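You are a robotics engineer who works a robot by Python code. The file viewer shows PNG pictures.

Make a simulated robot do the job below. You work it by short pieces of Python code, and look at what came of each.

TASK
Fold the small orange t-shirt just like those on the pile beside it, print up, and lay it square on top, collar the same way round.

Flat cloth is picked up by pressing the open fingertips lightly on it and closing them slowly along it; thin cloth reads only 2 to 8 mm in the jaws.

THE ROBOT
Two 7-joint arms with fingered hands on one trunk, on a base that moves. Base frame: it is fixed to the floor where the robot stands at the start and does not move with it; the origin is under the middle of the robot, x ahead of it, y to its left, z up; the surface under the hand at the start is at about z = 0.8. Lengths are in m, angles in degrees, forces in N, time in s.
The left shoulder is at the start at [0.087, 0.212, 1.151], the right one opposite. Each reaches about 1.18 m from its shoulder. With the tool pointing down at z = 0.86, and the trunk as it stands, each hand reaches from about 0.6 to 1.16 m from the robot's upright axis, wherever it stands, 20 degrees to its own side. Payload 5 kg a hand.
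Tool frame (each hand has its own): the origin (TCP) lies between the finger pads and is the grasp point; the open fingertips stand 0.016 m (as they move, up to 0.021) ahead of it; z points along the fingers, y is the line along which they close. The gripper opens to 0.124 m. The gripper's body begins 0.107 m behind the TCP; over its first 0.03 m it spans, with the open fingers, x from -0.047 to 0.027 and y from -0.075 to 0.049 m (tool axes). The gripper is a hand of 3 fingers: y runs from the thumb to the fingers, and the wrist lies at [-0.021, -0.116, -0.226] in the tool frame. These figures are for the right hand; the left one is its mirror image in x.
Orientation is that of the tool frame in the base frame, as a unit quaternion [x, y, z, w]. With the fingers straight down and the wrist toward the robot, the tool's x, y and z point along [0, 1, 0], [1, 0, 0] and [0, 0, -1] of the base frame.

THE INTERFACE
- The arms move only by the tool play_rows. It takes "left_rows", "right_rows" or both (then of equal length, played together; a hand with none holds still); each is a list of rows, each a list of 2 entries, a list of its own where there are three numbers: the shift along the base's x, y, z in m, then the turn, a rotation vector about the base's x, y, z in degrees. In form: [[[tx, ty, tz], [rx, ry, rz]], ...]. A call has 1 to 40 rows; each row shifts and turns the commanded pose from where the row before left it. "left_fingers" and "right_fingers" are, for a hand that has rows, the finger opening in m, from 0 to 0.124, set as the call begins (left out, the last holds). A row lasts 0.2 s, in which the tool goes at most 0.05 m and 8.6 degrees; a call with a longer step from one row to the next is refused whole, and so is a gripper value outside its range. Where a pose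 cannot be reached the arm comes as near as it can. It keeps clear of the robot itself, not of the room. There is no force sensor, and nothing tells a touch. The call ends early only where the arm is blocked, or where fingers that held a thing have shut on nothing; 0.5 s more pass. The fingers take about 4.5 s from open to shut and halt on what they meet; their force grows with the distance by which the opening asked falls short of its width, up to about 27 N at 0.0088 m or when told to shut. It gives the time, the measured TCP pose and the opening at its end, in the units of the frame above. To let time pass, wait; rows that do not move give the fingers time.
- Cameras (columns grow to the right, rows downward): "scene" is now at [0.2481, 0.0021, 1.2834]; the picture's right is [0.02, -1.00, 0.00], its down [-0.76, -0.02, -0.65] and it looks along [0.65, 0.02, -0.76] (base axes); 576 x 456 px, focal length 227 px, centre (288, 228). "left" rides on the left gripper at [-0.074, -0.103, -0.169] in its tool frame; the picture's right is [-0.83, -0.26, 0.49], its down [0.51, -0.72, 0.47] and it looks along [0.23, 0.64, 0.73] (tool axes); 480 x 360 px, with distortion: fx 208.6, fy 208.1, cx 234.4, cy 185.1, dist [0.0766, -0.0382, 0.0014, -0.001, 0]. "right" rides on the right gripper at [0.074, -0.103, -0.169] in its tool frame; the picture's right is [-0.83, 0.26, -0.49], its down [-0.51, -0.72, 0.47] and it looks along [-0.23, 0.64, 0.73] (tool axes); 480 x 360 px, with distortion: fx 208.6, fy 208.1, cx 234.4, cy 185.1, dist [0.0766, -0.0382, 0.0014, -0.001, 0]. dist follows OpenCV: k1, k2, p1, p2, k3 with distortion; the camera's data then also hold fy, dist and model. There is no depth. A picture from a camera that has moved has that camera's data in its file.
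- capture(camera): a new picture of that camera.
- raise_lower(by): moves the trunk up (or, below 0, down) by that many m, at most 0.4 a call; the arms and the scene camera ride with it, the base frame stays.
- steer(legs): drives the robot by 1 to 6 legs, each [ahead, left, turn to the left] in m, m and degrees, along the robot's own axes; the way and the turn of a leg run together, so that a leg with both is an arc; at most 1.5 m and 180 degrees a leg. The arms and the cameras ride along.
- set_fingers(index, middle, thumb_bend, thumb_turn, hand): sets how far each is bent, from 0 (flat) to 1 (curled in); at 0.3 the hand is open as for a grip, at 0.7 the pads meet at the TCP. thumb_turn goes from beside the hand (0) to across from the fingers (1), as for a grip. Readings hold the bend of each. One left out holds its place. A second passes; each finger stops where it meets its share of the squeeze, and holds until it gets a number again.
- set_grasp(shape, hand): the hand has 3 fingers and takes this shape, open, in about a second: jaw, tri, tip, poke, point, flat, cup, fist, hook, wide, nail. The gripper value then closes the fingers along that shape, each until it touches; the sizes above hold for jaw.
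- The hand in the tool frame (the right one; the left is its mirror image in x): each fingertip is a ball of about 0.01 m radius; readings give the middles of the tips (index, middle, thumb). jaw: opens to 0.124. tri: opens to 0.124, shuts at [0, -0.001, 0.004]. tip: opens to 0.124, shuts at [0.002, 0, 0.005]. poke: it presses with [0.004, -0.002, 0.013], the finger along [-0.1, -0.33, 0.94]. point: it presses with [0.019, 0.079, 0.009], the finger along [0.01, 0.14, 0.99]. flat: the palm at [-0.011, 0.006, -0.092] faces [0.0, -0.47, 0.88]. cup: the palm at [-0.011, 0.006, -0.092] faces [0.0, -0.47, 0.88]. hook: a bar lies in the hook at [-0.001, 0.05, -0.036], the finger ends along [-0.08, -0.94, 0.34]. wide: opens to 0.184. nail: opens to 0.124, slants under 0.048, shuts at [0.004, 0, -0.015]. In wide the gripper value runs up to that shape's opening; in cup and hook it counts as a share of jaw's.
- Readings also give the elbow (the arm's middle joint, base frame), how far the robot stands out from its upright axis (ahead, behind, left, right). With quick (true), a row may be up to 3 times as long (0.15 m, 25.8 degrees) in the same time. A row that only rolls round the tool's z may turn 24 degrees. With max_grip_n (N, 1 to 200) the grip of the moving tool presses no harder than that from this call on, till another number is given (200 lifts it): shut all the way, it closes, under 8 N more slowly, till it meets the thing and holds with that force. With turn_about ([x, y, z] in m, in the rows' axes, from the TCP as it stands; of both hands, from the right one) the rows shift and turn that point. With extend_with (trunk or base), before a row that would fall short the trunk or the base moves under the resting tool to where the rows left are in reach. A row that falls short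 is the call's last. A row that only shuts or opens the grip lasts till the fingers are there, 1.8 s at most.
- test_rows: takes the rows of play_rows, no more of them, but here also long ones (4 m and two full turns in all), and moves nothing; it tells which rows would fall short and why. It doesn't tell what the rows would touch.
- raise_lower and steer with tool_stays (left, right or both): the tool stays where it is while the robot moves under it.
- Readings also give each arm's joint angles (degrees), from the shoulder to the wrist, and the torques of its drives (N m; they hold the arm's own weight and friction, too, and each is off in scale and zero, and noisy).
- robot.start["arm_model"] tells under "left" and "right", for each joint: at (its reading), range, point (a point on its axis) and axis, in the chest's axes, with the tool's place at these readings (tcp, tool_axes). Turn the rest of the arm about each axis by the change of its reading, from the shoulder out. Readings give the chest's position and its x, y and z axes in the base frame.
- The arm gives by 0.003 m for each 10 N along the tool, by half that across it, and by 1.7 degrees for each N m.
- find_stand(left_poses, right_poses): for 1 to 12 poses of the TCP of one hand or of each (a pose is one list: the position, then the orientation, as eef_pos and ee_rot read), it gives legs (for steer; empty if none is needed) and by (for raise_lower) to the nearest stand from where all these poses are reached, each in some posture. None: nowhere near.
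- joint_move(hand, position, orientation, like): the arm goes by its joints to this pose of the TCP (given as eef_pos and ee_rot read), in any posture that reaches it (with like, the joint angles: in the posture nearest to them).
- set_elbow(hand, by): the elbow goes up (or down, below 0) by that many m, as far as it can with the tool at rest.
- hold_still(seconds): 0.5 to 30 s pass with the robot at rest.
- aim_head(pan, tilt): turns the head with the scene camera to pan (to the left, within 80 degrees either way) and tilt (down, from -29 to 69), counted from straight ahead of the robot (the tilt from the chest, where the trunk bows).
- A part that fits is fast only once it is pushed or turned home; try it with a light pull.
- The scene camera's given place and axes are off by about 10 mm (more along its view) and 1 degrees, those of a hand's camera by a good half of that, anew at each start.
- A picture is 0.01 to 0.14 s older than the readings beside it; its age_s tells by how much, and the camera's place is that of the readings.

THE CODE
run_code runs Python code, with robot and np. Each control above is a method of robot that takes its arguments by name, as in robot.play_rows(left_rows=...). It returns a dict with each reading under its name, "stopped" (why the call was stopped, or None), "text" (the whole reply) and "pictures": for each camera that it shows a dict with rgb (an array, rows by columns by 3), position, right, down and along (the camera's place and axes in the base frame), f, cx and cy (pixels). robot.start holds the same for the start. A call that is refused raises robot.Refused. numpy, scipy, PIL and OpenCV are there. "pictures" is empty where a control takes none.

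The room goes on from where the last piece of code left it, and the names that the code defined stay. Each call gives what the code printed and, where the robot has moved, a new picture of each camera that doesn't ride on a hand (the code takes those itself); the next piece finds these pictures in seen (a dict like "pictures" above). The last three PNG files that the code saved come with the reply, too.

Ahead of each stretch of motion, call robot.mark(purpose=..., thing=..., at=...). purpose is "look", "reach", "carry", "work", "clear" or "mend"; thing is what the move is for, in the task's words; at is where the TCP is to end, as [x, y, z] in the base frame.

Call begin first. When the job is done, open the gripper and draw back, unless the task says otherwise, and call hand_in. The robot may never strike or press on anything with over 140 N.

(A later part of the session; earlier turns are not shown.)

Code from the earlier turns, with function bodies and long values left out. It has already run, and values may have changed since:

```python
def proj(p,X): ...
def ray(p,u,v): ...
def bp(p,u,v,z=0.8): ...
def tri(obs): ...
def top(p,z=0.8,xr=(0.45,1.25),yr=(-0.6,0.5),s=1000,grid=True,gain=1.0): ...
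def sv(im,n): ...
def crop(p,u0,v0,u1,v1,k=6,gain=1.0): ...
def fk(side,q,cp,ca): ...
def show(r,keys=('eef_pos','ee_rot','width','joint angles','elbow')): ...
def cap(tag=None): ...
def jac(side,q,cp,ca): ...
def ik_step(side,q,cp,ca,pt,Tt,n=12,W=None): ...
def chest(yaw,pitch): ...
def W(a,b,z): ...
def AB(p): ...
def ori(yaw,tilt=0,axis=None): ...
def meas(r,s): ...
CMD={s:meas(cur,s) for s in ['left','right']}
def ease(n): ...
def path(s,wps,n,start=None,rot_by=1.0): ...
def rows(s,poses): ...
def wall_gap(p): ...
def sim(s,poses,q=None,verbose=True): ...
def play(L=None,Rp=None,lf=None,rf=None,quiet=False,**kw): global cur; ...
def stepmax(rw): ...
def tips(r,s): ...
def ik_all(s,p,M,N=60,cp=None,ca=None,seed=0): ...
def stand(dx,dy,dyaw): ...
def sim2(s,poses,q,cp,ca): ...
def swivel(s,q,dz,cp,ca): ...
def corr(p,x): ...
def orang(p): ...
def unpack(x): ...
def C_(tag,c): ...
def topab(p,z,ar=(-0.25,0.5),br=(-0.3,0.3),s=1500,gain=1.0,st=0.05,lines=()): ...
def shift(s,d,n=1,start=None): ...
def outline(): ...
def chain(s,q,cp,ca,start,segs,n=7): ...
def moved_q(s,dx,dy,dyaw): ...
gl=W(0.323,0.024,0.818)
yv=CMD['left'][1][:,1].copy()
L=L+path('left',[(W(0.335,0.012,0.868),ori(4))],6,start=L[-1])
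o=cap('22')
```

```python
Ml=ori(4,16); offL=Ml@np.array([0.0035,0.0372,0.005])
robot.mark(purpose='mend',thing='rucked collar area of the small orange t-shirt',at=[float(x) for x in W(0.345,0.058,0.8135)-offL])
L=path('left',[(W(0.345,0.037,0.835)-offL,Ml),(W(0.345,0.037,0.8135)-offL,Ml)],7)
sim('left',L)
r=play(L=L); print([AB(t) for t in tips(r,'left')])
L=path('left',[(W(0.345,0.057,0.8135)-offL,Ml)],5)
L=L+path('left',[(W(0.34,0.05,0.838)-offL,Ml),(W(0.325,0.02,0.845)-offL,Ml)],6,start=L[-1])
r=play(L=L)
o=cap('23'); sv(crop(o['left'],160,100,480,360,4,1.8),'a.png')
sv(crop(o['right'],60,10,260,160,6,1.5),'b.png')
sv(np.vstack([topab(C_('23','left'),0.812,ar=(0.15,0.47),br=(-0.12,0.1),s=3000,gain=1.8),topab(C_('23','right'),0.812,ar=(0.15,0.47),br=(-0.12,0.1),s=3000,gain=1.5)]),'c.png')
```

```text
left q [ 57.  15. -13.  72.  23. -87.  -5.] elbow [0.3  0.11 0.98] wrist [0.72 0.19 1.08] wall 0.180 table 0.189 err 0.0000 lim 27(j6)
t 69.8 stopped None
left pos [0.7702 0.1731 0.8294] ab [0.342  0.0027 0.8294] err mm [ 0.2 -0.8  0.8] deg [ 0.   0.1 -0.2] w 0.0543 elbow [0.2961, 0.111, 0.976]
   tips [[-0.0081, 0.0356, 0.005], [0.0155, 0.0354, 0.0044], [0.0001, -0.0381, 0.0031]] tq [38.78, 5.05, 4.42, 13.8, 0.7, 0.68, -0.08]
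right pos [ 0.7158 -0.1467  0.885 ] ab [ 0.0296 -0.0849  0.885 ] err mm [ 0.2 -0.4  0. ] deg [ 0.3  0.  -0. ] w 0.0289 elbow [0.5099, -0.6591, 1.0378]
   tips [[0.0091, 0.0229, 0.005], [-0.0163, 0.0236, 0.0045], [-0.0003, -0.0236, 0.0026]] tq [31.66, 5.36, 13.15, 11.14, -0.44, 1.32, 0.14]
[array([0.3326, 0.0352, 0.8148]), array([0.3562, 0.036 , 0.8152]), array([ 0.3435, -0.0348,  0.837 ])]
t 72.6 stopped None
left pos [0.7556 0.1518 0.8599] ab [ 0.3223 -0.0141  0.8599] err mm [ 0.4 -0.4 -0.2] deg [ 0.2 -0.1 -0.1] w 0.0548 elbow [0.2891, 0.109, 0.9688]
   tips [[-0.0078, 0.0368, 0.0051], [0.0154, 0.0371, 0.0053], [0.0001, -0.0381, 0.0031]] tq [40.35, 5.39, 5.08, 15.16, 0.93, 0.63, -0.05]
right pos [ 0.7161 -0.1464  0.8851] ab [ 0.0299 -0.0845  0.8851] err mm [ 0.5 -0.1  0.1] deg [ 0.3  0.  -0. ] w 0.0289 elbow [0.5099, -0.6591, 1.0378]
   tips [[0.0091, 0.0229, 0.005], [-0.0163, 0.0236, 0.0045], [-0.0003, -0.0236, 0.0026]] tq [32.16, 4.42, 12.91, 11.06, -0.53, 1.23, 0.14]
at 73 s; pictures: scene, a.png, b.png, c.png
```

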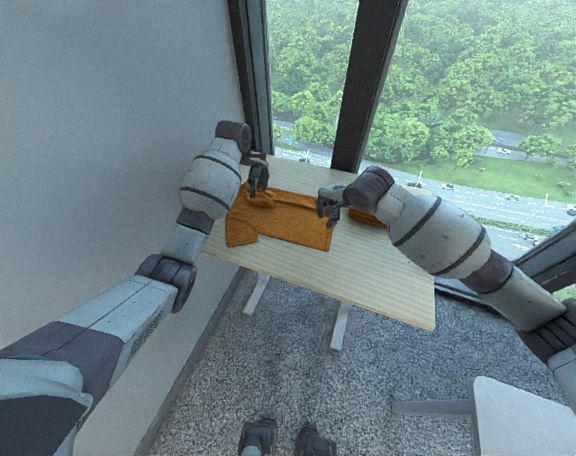

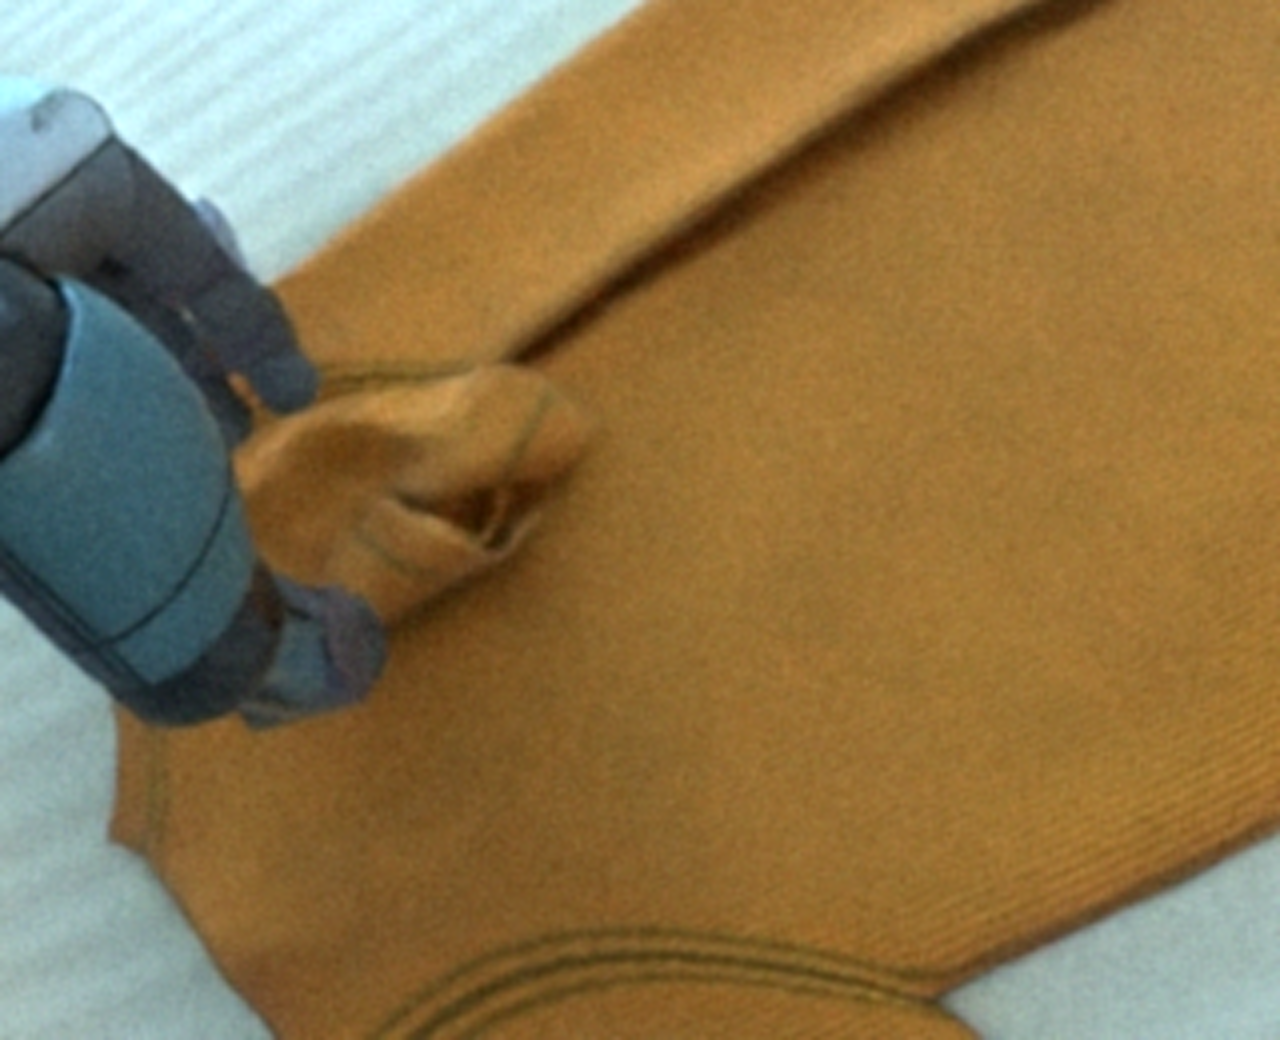

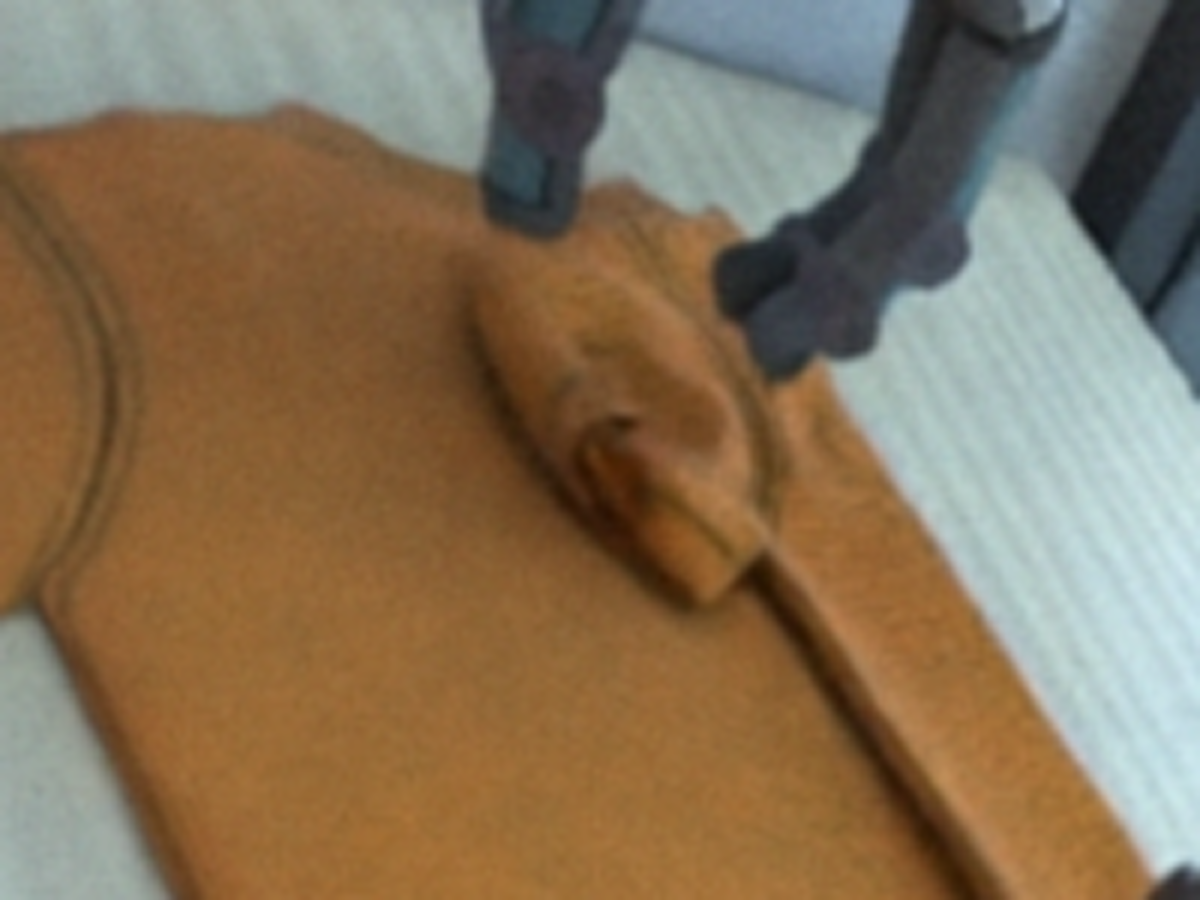

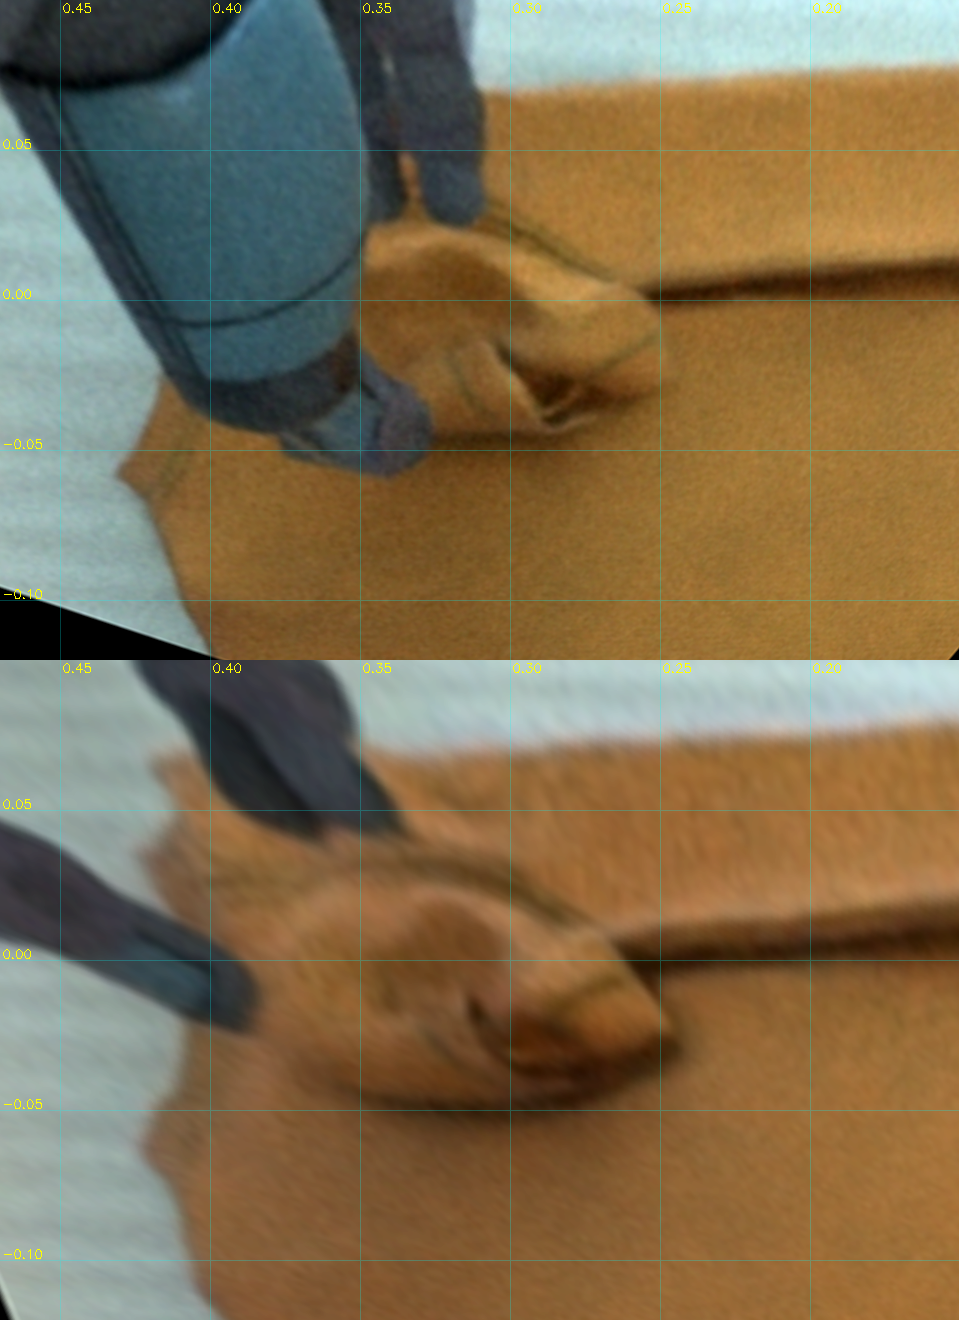

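```python
robot.mark(purpose='mend',thing='folded-back sleeve tip of the small orange t-shirt',at=[float(x) for x in W(0.318,-0.10,0.818)-offL])
L=path('left',[(W(0.321,0.004,0.828)-offL,Ml),(W(0.320,-0.001,0.8185)-offL,Ml)],4)
L=L+path('left',[(W(0.319,-0.06,0.8185)-offL,Ml)],8,start=L[-1])
sim('left',L)
r=play(L=L)
o=cap('24'); sv(crop(o['left'],160,100,480,360,4,1.8),'a.png')
sv(crop(o['right'],60,10,260,160,6,1.5),'b.png')
```

```text
left q [ 46.  18. -11.  93.  24. -94.  -0.] elbow [0.21 0.11 0.93] wrist [0.63 0.16 1.08] wall 0.202 table 0.182 err 0.0000 lim 21(j6)
t 75.4 stopped None
left pos [0.6764 0.1366 0.8334] ab [ 0.3155 -0.0944  0.8334] err mm [ 0.2 -1.3 -0.2] deg [ 0.1 -0.1 -0.1] w 0.0548 elbow [0.2139, 0.111, 0.9251]
   tips [[-0.0078, 0.0368, 0.0051], [0.0154, 0.0371, 0.0053], [0.0001, -0.0381, 0.0031]] tq [32.7, 7.22, 5.74, 15.61, 0.73, 0.67, -0.01]
right pos [ 0.7161 -0.1465  0.8848] ab [ 0.0298 -0.0845  0.8848] err mm [ 0.5 -0.2 -0.2] deg [ 0.3  0.  -0. ] w 0.0289 elbow [0.5099, -0.6591, 1.0378]
   tips [[0.0091, 0.0229, 0.005], [-0.0163, 0.0236, 0.0045], [-0.0003, -0.0236, 0.0026]] tq [32.11, 4.45, 13.17, 11.19, -0.5, 1.19, 0.14]
at 75 s; pictures: scene, a.png, b.png
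```

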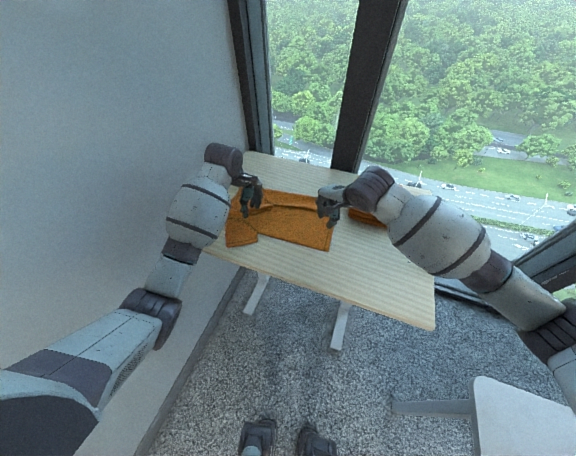

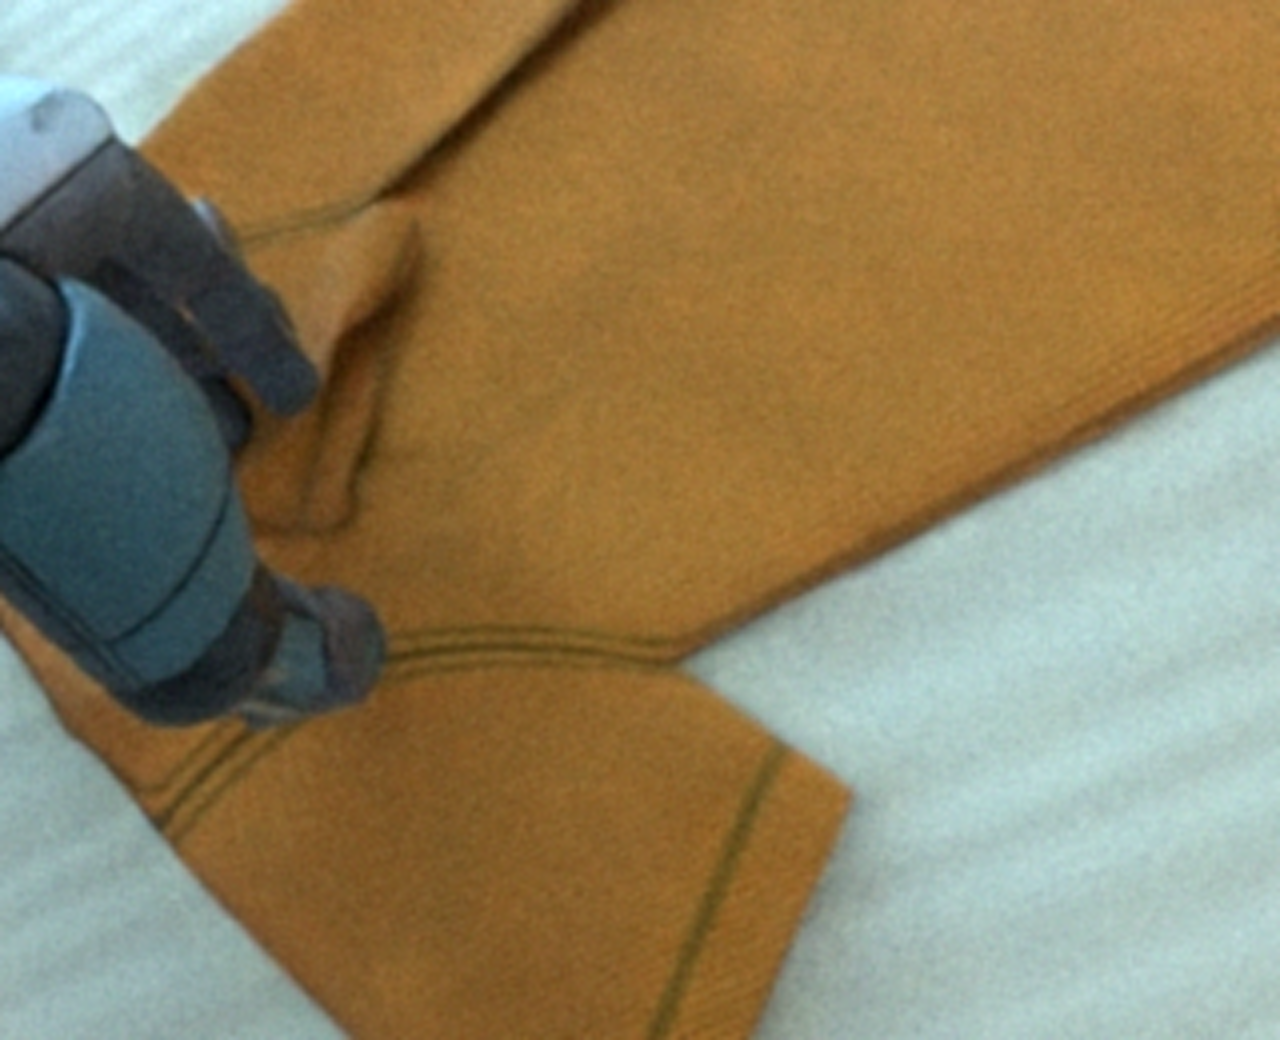

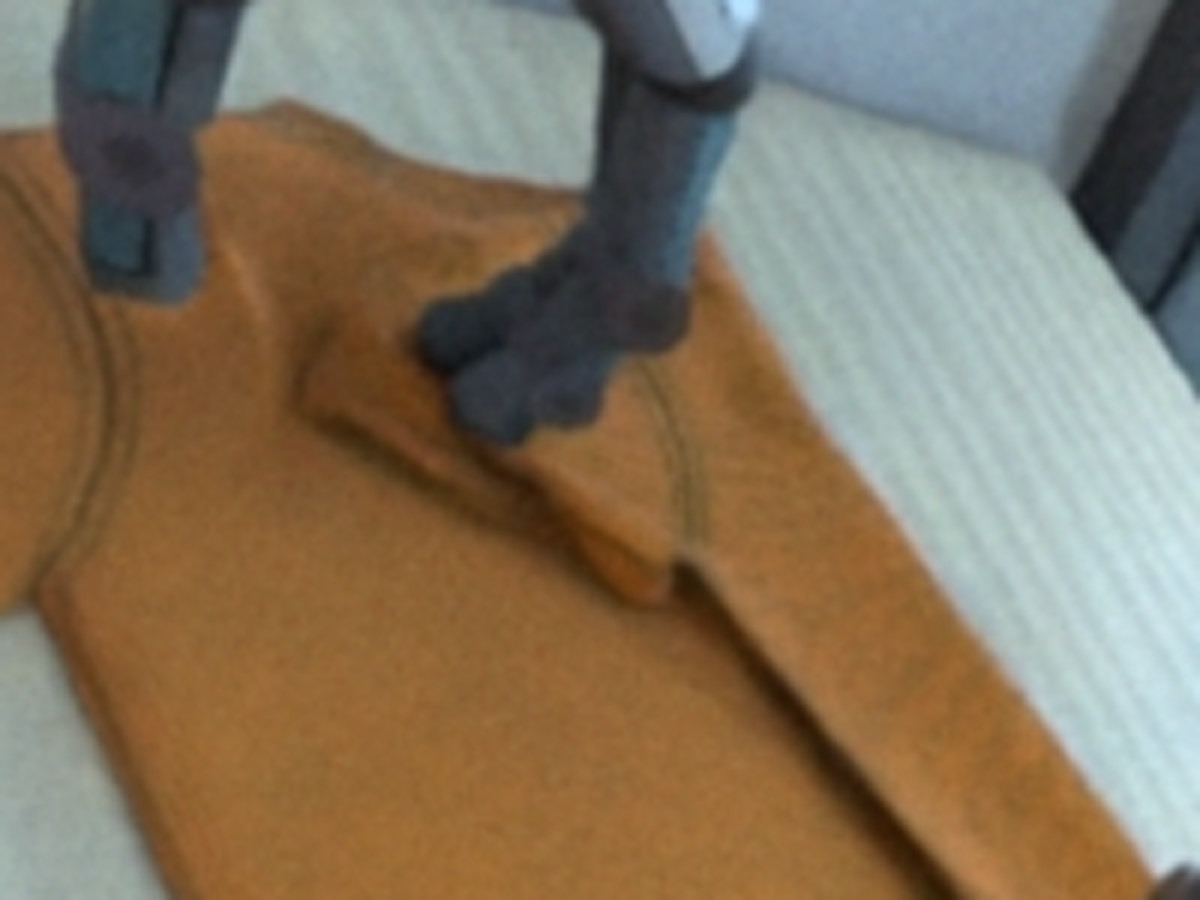

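```python
gl=W(0.318,-0.238,0.862); gr=W(0.012,-0.14,0.862)
Lp=path('left',[(W(0.316,-0.115,0.862),ori(3,12)),(W(0.318,-0.19,0.872),ori(-3,4)),(gl,ori(-7))],12)
Rp=path('right',[(gr,ori(48))],12)
sim('left',Lp);sim('right',Rp)
robot.mark(purpose='reach',thing='near sleeve and near hem corner of the small orange t-shirt',at=[float(x) for x in gl])
r=play(L=Lp,Rp=Rp,lf=0.023,rf=0.023)
o=cap('25'); 
sv(np.hstack([crop(o['left'],0,0,480,360,2,1.8),crop(o['right'],0,0,480,360,2,1.5)]),'a.png')
sv(np.hstack([topab(C_('25','left'),0.802,ar=(-0.05,0.47),br=(-0.3,0.12),s=1800,gain=1.8),topab(C_('25','right'),0.802,ar=(-0.05,0.47),br=(-0.3,0.12),s=1800,gain=1.5)]),'b.png')
sv(topab(C_('25','scene'),0.803,ar=(-0.05,0.47),br=(-0.3,0.12),s=1800),'c.png')
```

```text
left q [ 22.  25.   1. 120.  36. -84.  -9.] elbow [0.03 0.12 0.89] wrist [0.42 0.16 1.09] wall 0.184 table 0.193 err 0.0000 lim 20(j6)
right q [ 58.  40. -58. 115.  35. -68.  33.] elbow [ 0.49 -0.69  1.03] wrist [ 0.6  -0.27  1.09] wall 0.609 table 0.230 err 0.0000 lim 29(j4)
t 78.3 stopped None
left pos [0.5332 0.1238 0.862 ] ab [ 0.3177 -0.2382  0.862 ] err mm [-0.2 -0.3  0. ] deg [0.2 0.1 0.1] w 0.0208 elbow [0.0282, 0.1171, 0.8881]
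   tips [[-0.0084, 0.0208, 0.0045], [0.0146, 0.0214, 0.0048], [0.0008, -0.0228, 0.0044]] tq [20.25, 11.58, 6.23, 14.75, 0.91, 1.07, -0.13]
right pos [ 0.6635 -0.1701  0.8617] ab [ 0.0118 -0.1393  0.8617] err mm [ 0.7 -0.1 -0.3] deg [ 0.1 -0.1 -0.1] w 0.0221 elbow [0.486, -0.6941, 1.031]
   tips [[0.0078, 0.0212, 0.0049], [-0.016, 0.0214, 0.0037], [0.0007, -0.0219, 0.0039]] tq [28.14, 6.71, 13.06, 11.74, -0.43, 1.13, 0.18]
at 78 s; pictures: scene, a.png, b.png, c.png
```

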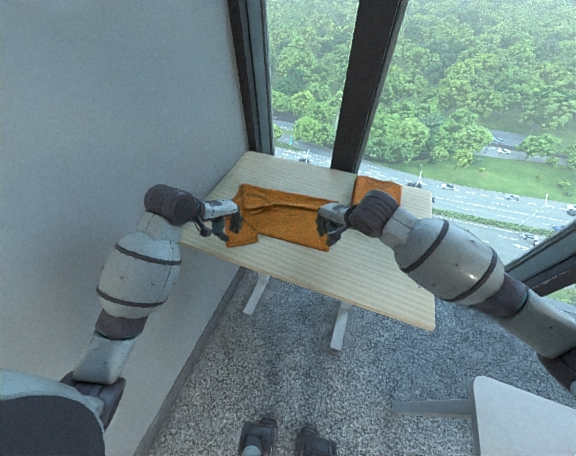

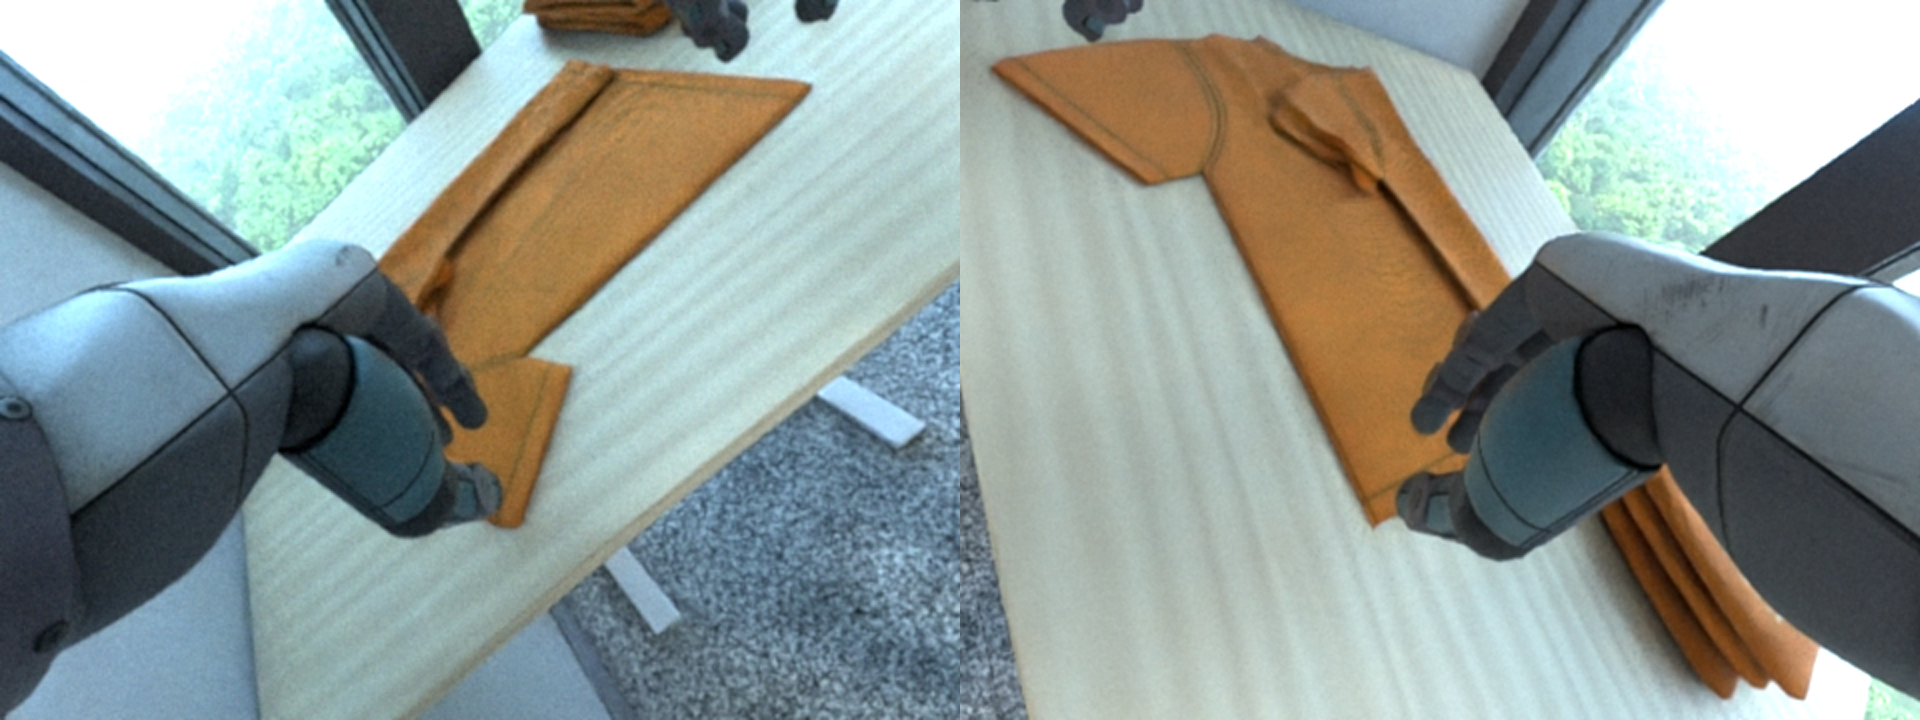

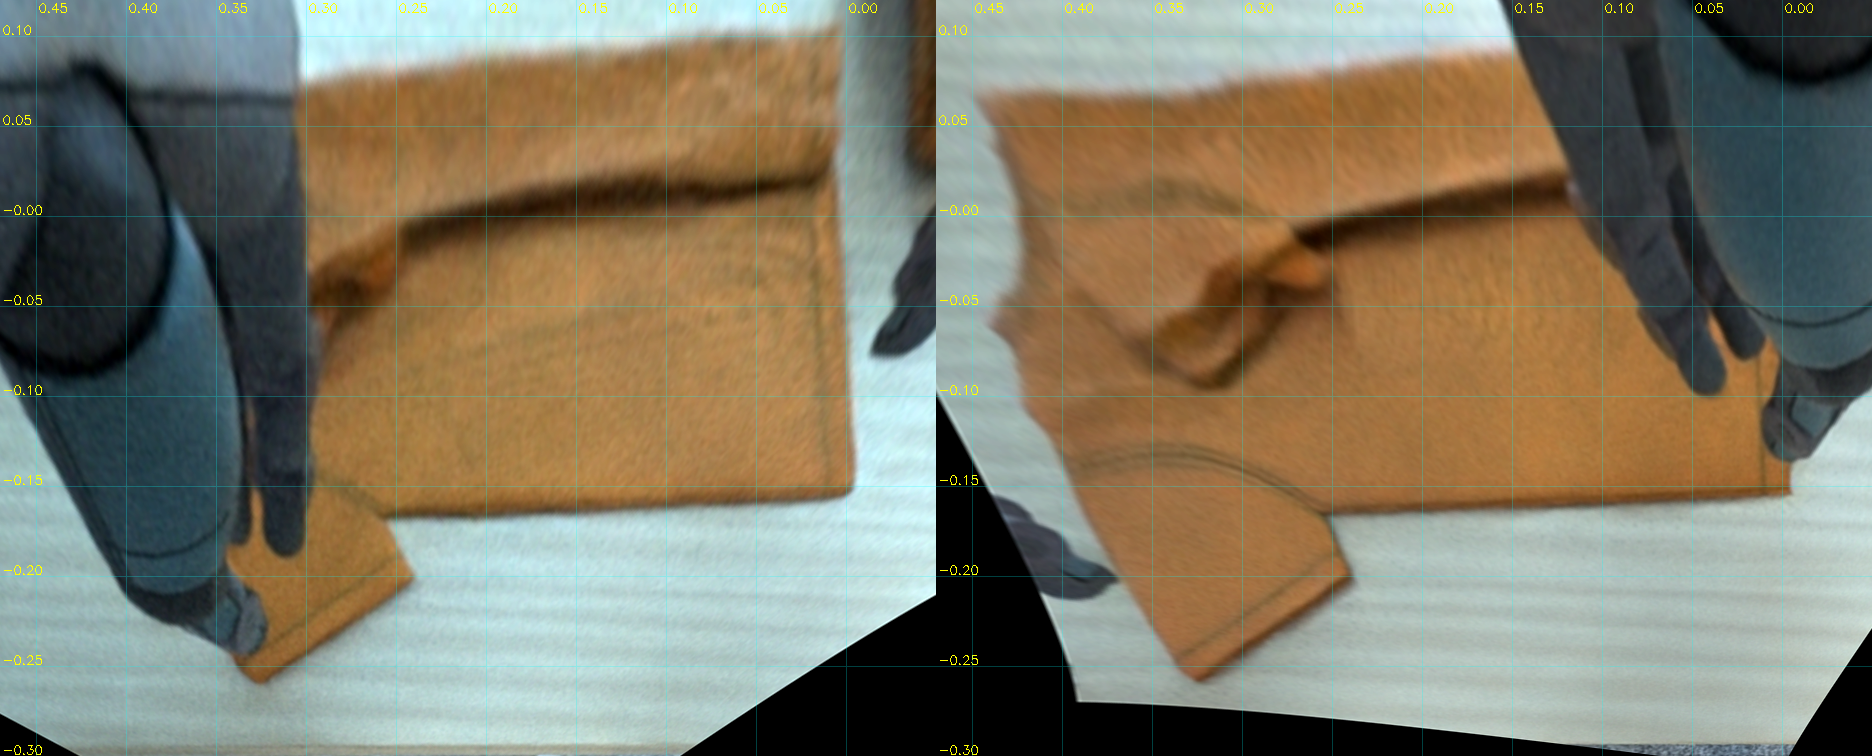

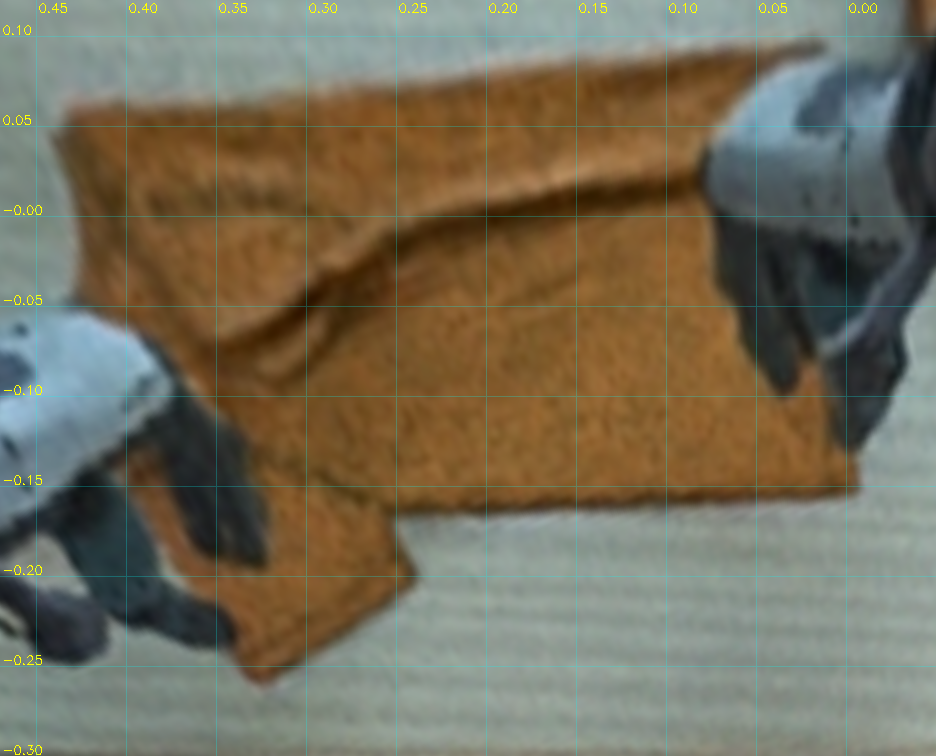

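```python
sv(crop(o['right'],110,10,250,120,9,1.6),'a.png')
sv(crop(o['scene'],220,175,300,235,14,1.3),'b.png')
sv(np.hstack([topab(C_(t,c),0.815,ar=(0.22,0.45),br=(-0.13,0.1),s=2600,gain=g) for t,c,g in [('25','right',1.6),('25','scene',1.3),('24','left',1.8)]]),'c.png')
```

```text
at 78 s; pictures: a.png, b.png, c.png
```

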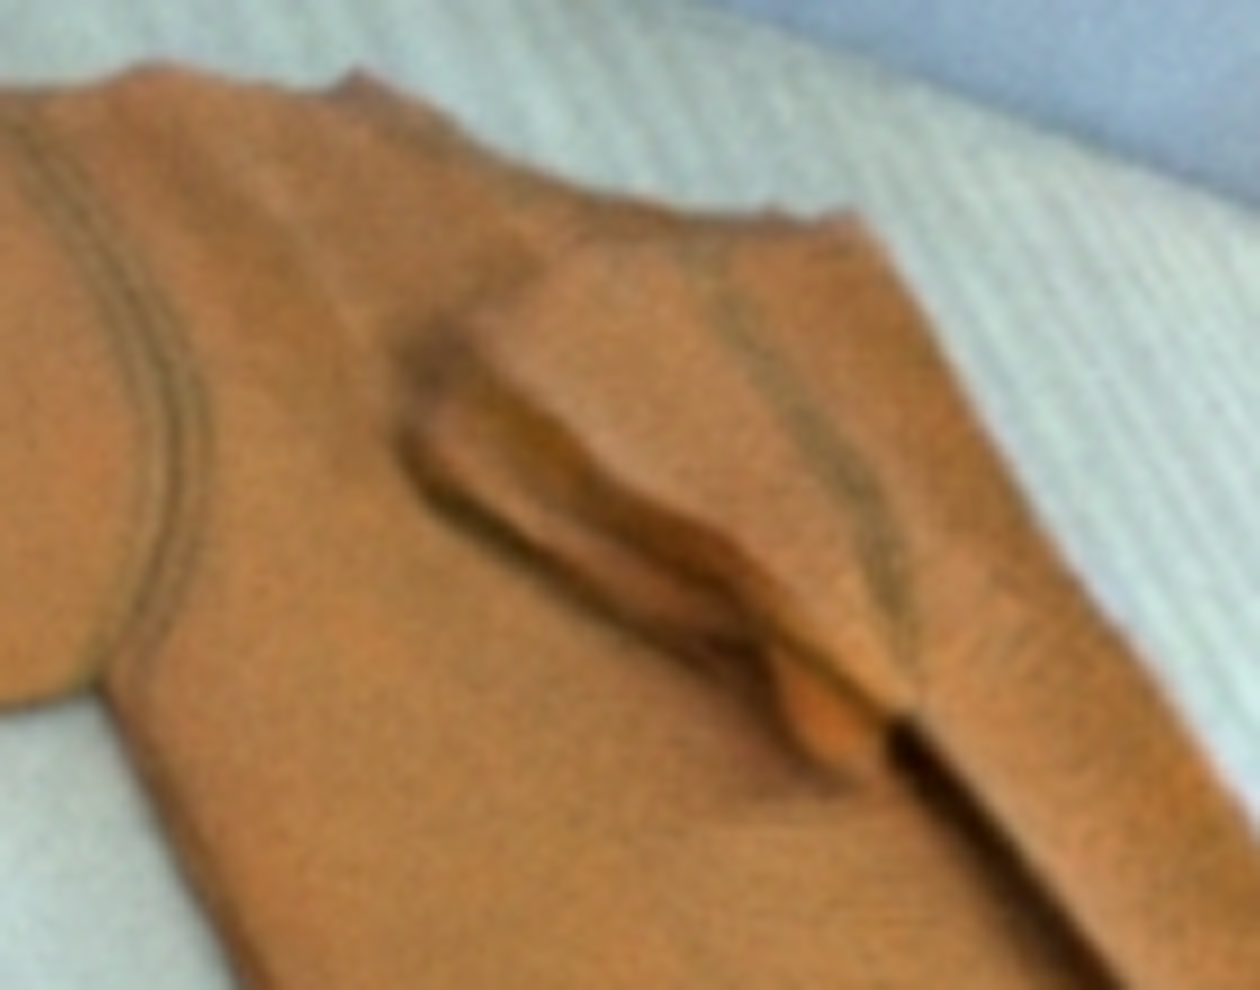

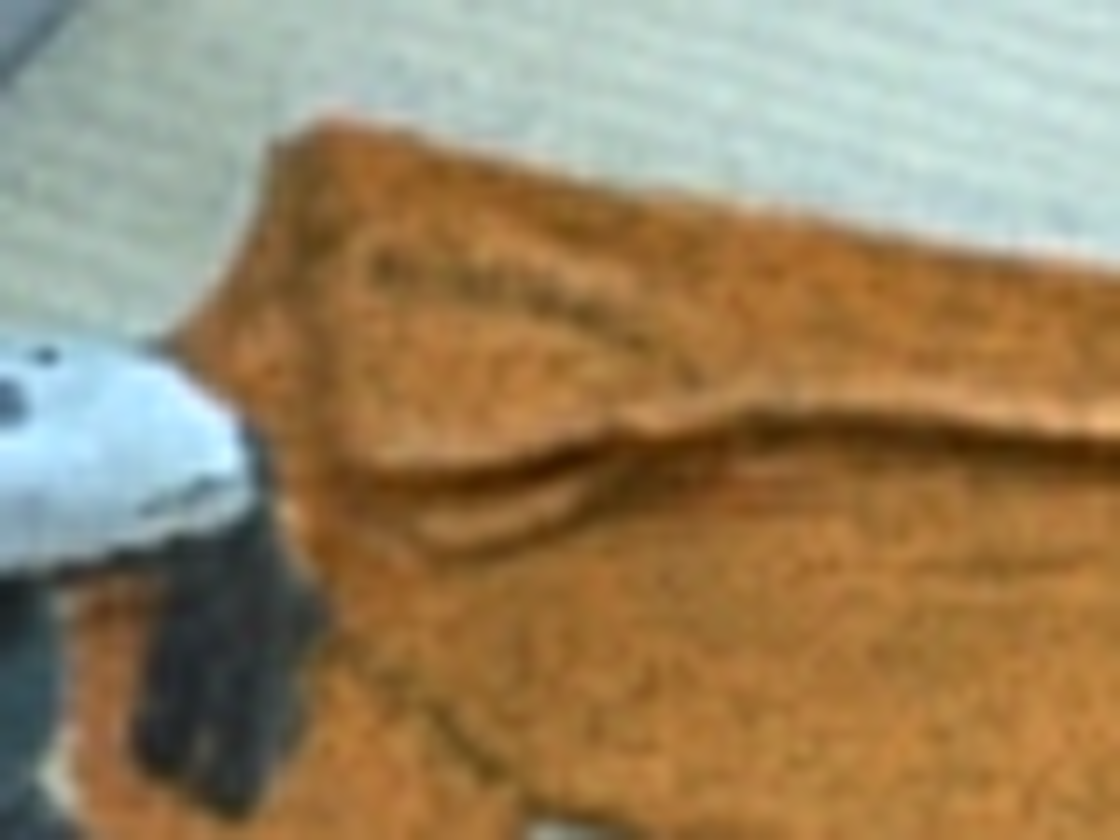

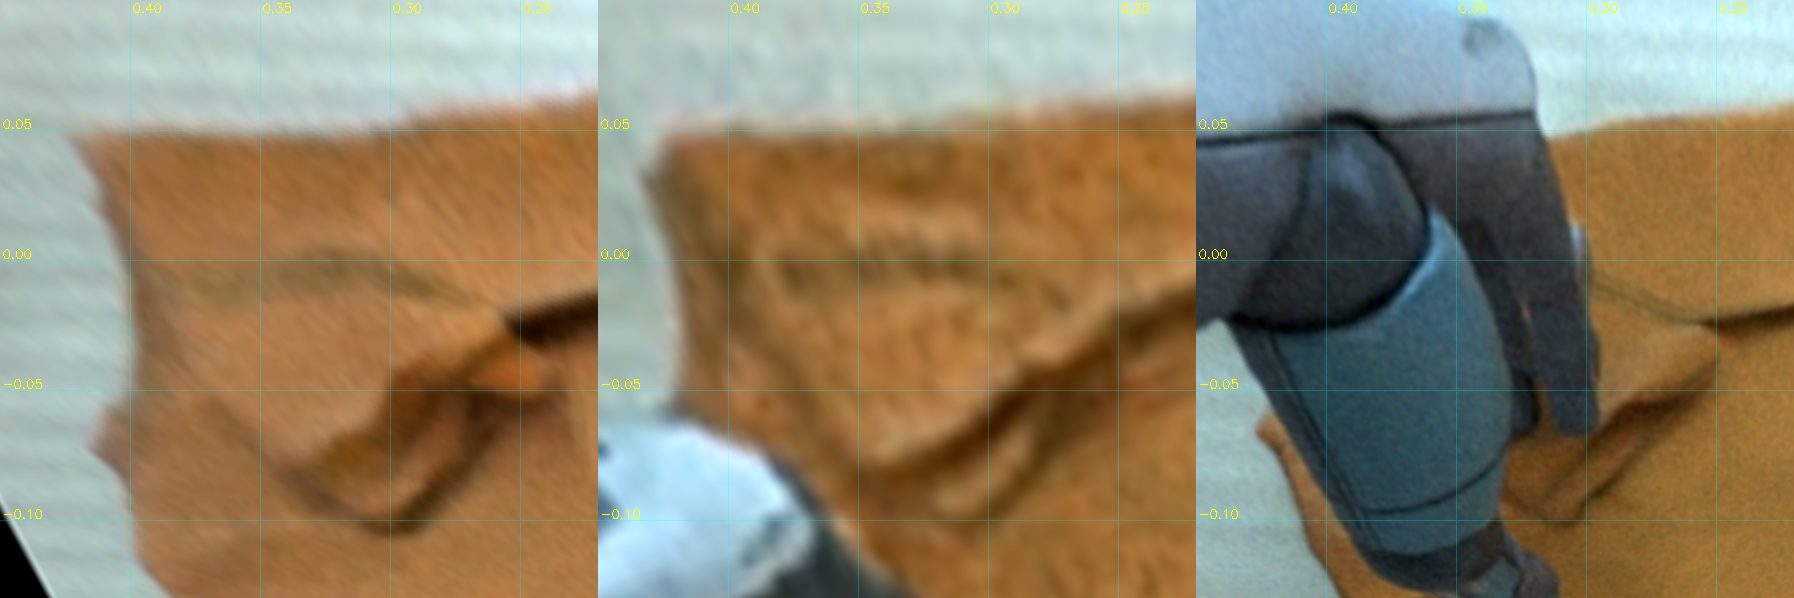

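```python
gl=W(0.314,-0.061,0.8235); Ml=ori(32)
Lp=path('left',[(W(0.316,-0.10,0.868),ori(25)),(W(0.314,-0.063,0.848),Ml),(gl,Ml)],13)
sim('left',Lp); print(stepmax(rows('left',Lp)))
robot.mark(purpose='mend',thing='far fold of the small orange t-shirt',at=[float(x) for x in gl])
r=play(L=Lp,lf=0.04)
o=cap('26'); sv(crop(o['left'],160,100,480,360,4,1.8),'a.png')
r=play(L=[CMD['left']]*8,lf=0.0)
o=cap('27'); sv(crop(o['left'],160,100,480,360,4,1.8),'b.png')
sv(crop(o['right'],110,10,250,120,9,1.6),'c.png')
```

```text
left q [ 39.  10.  -7.  98.  -2. -82.  22.] elbow [0.19 0.03 0.89] wrist [0.6  0.1  1.05] wall 0.185 table 0.155 err 0.0000 lim 24(j4)
(np.float64(0.023677484827879274), np.float64(5.463946237083926))
t 81.2 stopped None
left pos [0.7095 0.1381 0.8233] ab [ 0.3135 -0.0614  0.8233] err mm [-0.3 -0.5 -0.2] deg [ 0.1  0.4 -0.2] w 0.0362 elbow [0.1898, 0.0519, 0.89]
   tips [[-0.007, 0.029, 0.0061], [0.0145, 0.03, 0.0049], [0.0001, -0.0292, 0.004]] tq [31.45, 5.85, 3.95, 17.37, 0.31, 1.22, -0.04]
right pos [ 0.6633 -0.1702  0.8619] ab [ 0.0117 -0.1395  0.8619] err mm [ 0.5 -0.2 -0.1] deg [ 0.1 -0.1 -0.1] w 0.0221 elbow [0.486, -0.6941, 1.031]
   tips [[0.0078, 0.0212, 0.0049], [-0.016, 0.0214, 0.0037], [0.0007, -0.0219, 0.0039]] tq [28.42, 6.51, 12.61, 11.38, -0.48, 1.29, 0.1]
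t 84.8 stopped None
left pos [0.7096 0.1383 0.8236] ab [ 0.3137 -0.0612  0.8236] err mm [-0.2 -0.3  0.1] deg [ 0.1  0.4 -0.2] w 0.0 elbow [0.1901, 0.0531, 0.8901]
   tips [[-0.0093, 0.0065, 0.0064], [0.0145, 0.004, 0.0029], [0.001, -0.0111, 0.005]] tq [30.33, 4.86, 3.42, 15.49, 0.22, 1.06, -0.31]
right pos [ 0.6633 -0.1702  0.8617] ab [ 0.0117 -0.1395  0.8617] err mm [ 0.5 -0.2 -0.3] deg [ 0.1 -0.1 -0.1] w 0.0221 elbow [0.486, -0.6941, 1.031]
   tips [[0.0078, 0.0212, 0.0049], [-0.016, 0.0214, 0.0037], [0.0007, -0.0219, 0.0039]] tq [28.77, 6.33, 12.84, 11.68, -0.5, 1.14, 0.15]
at 85 s; pictures: scene, a.png, b.png, c.png
```

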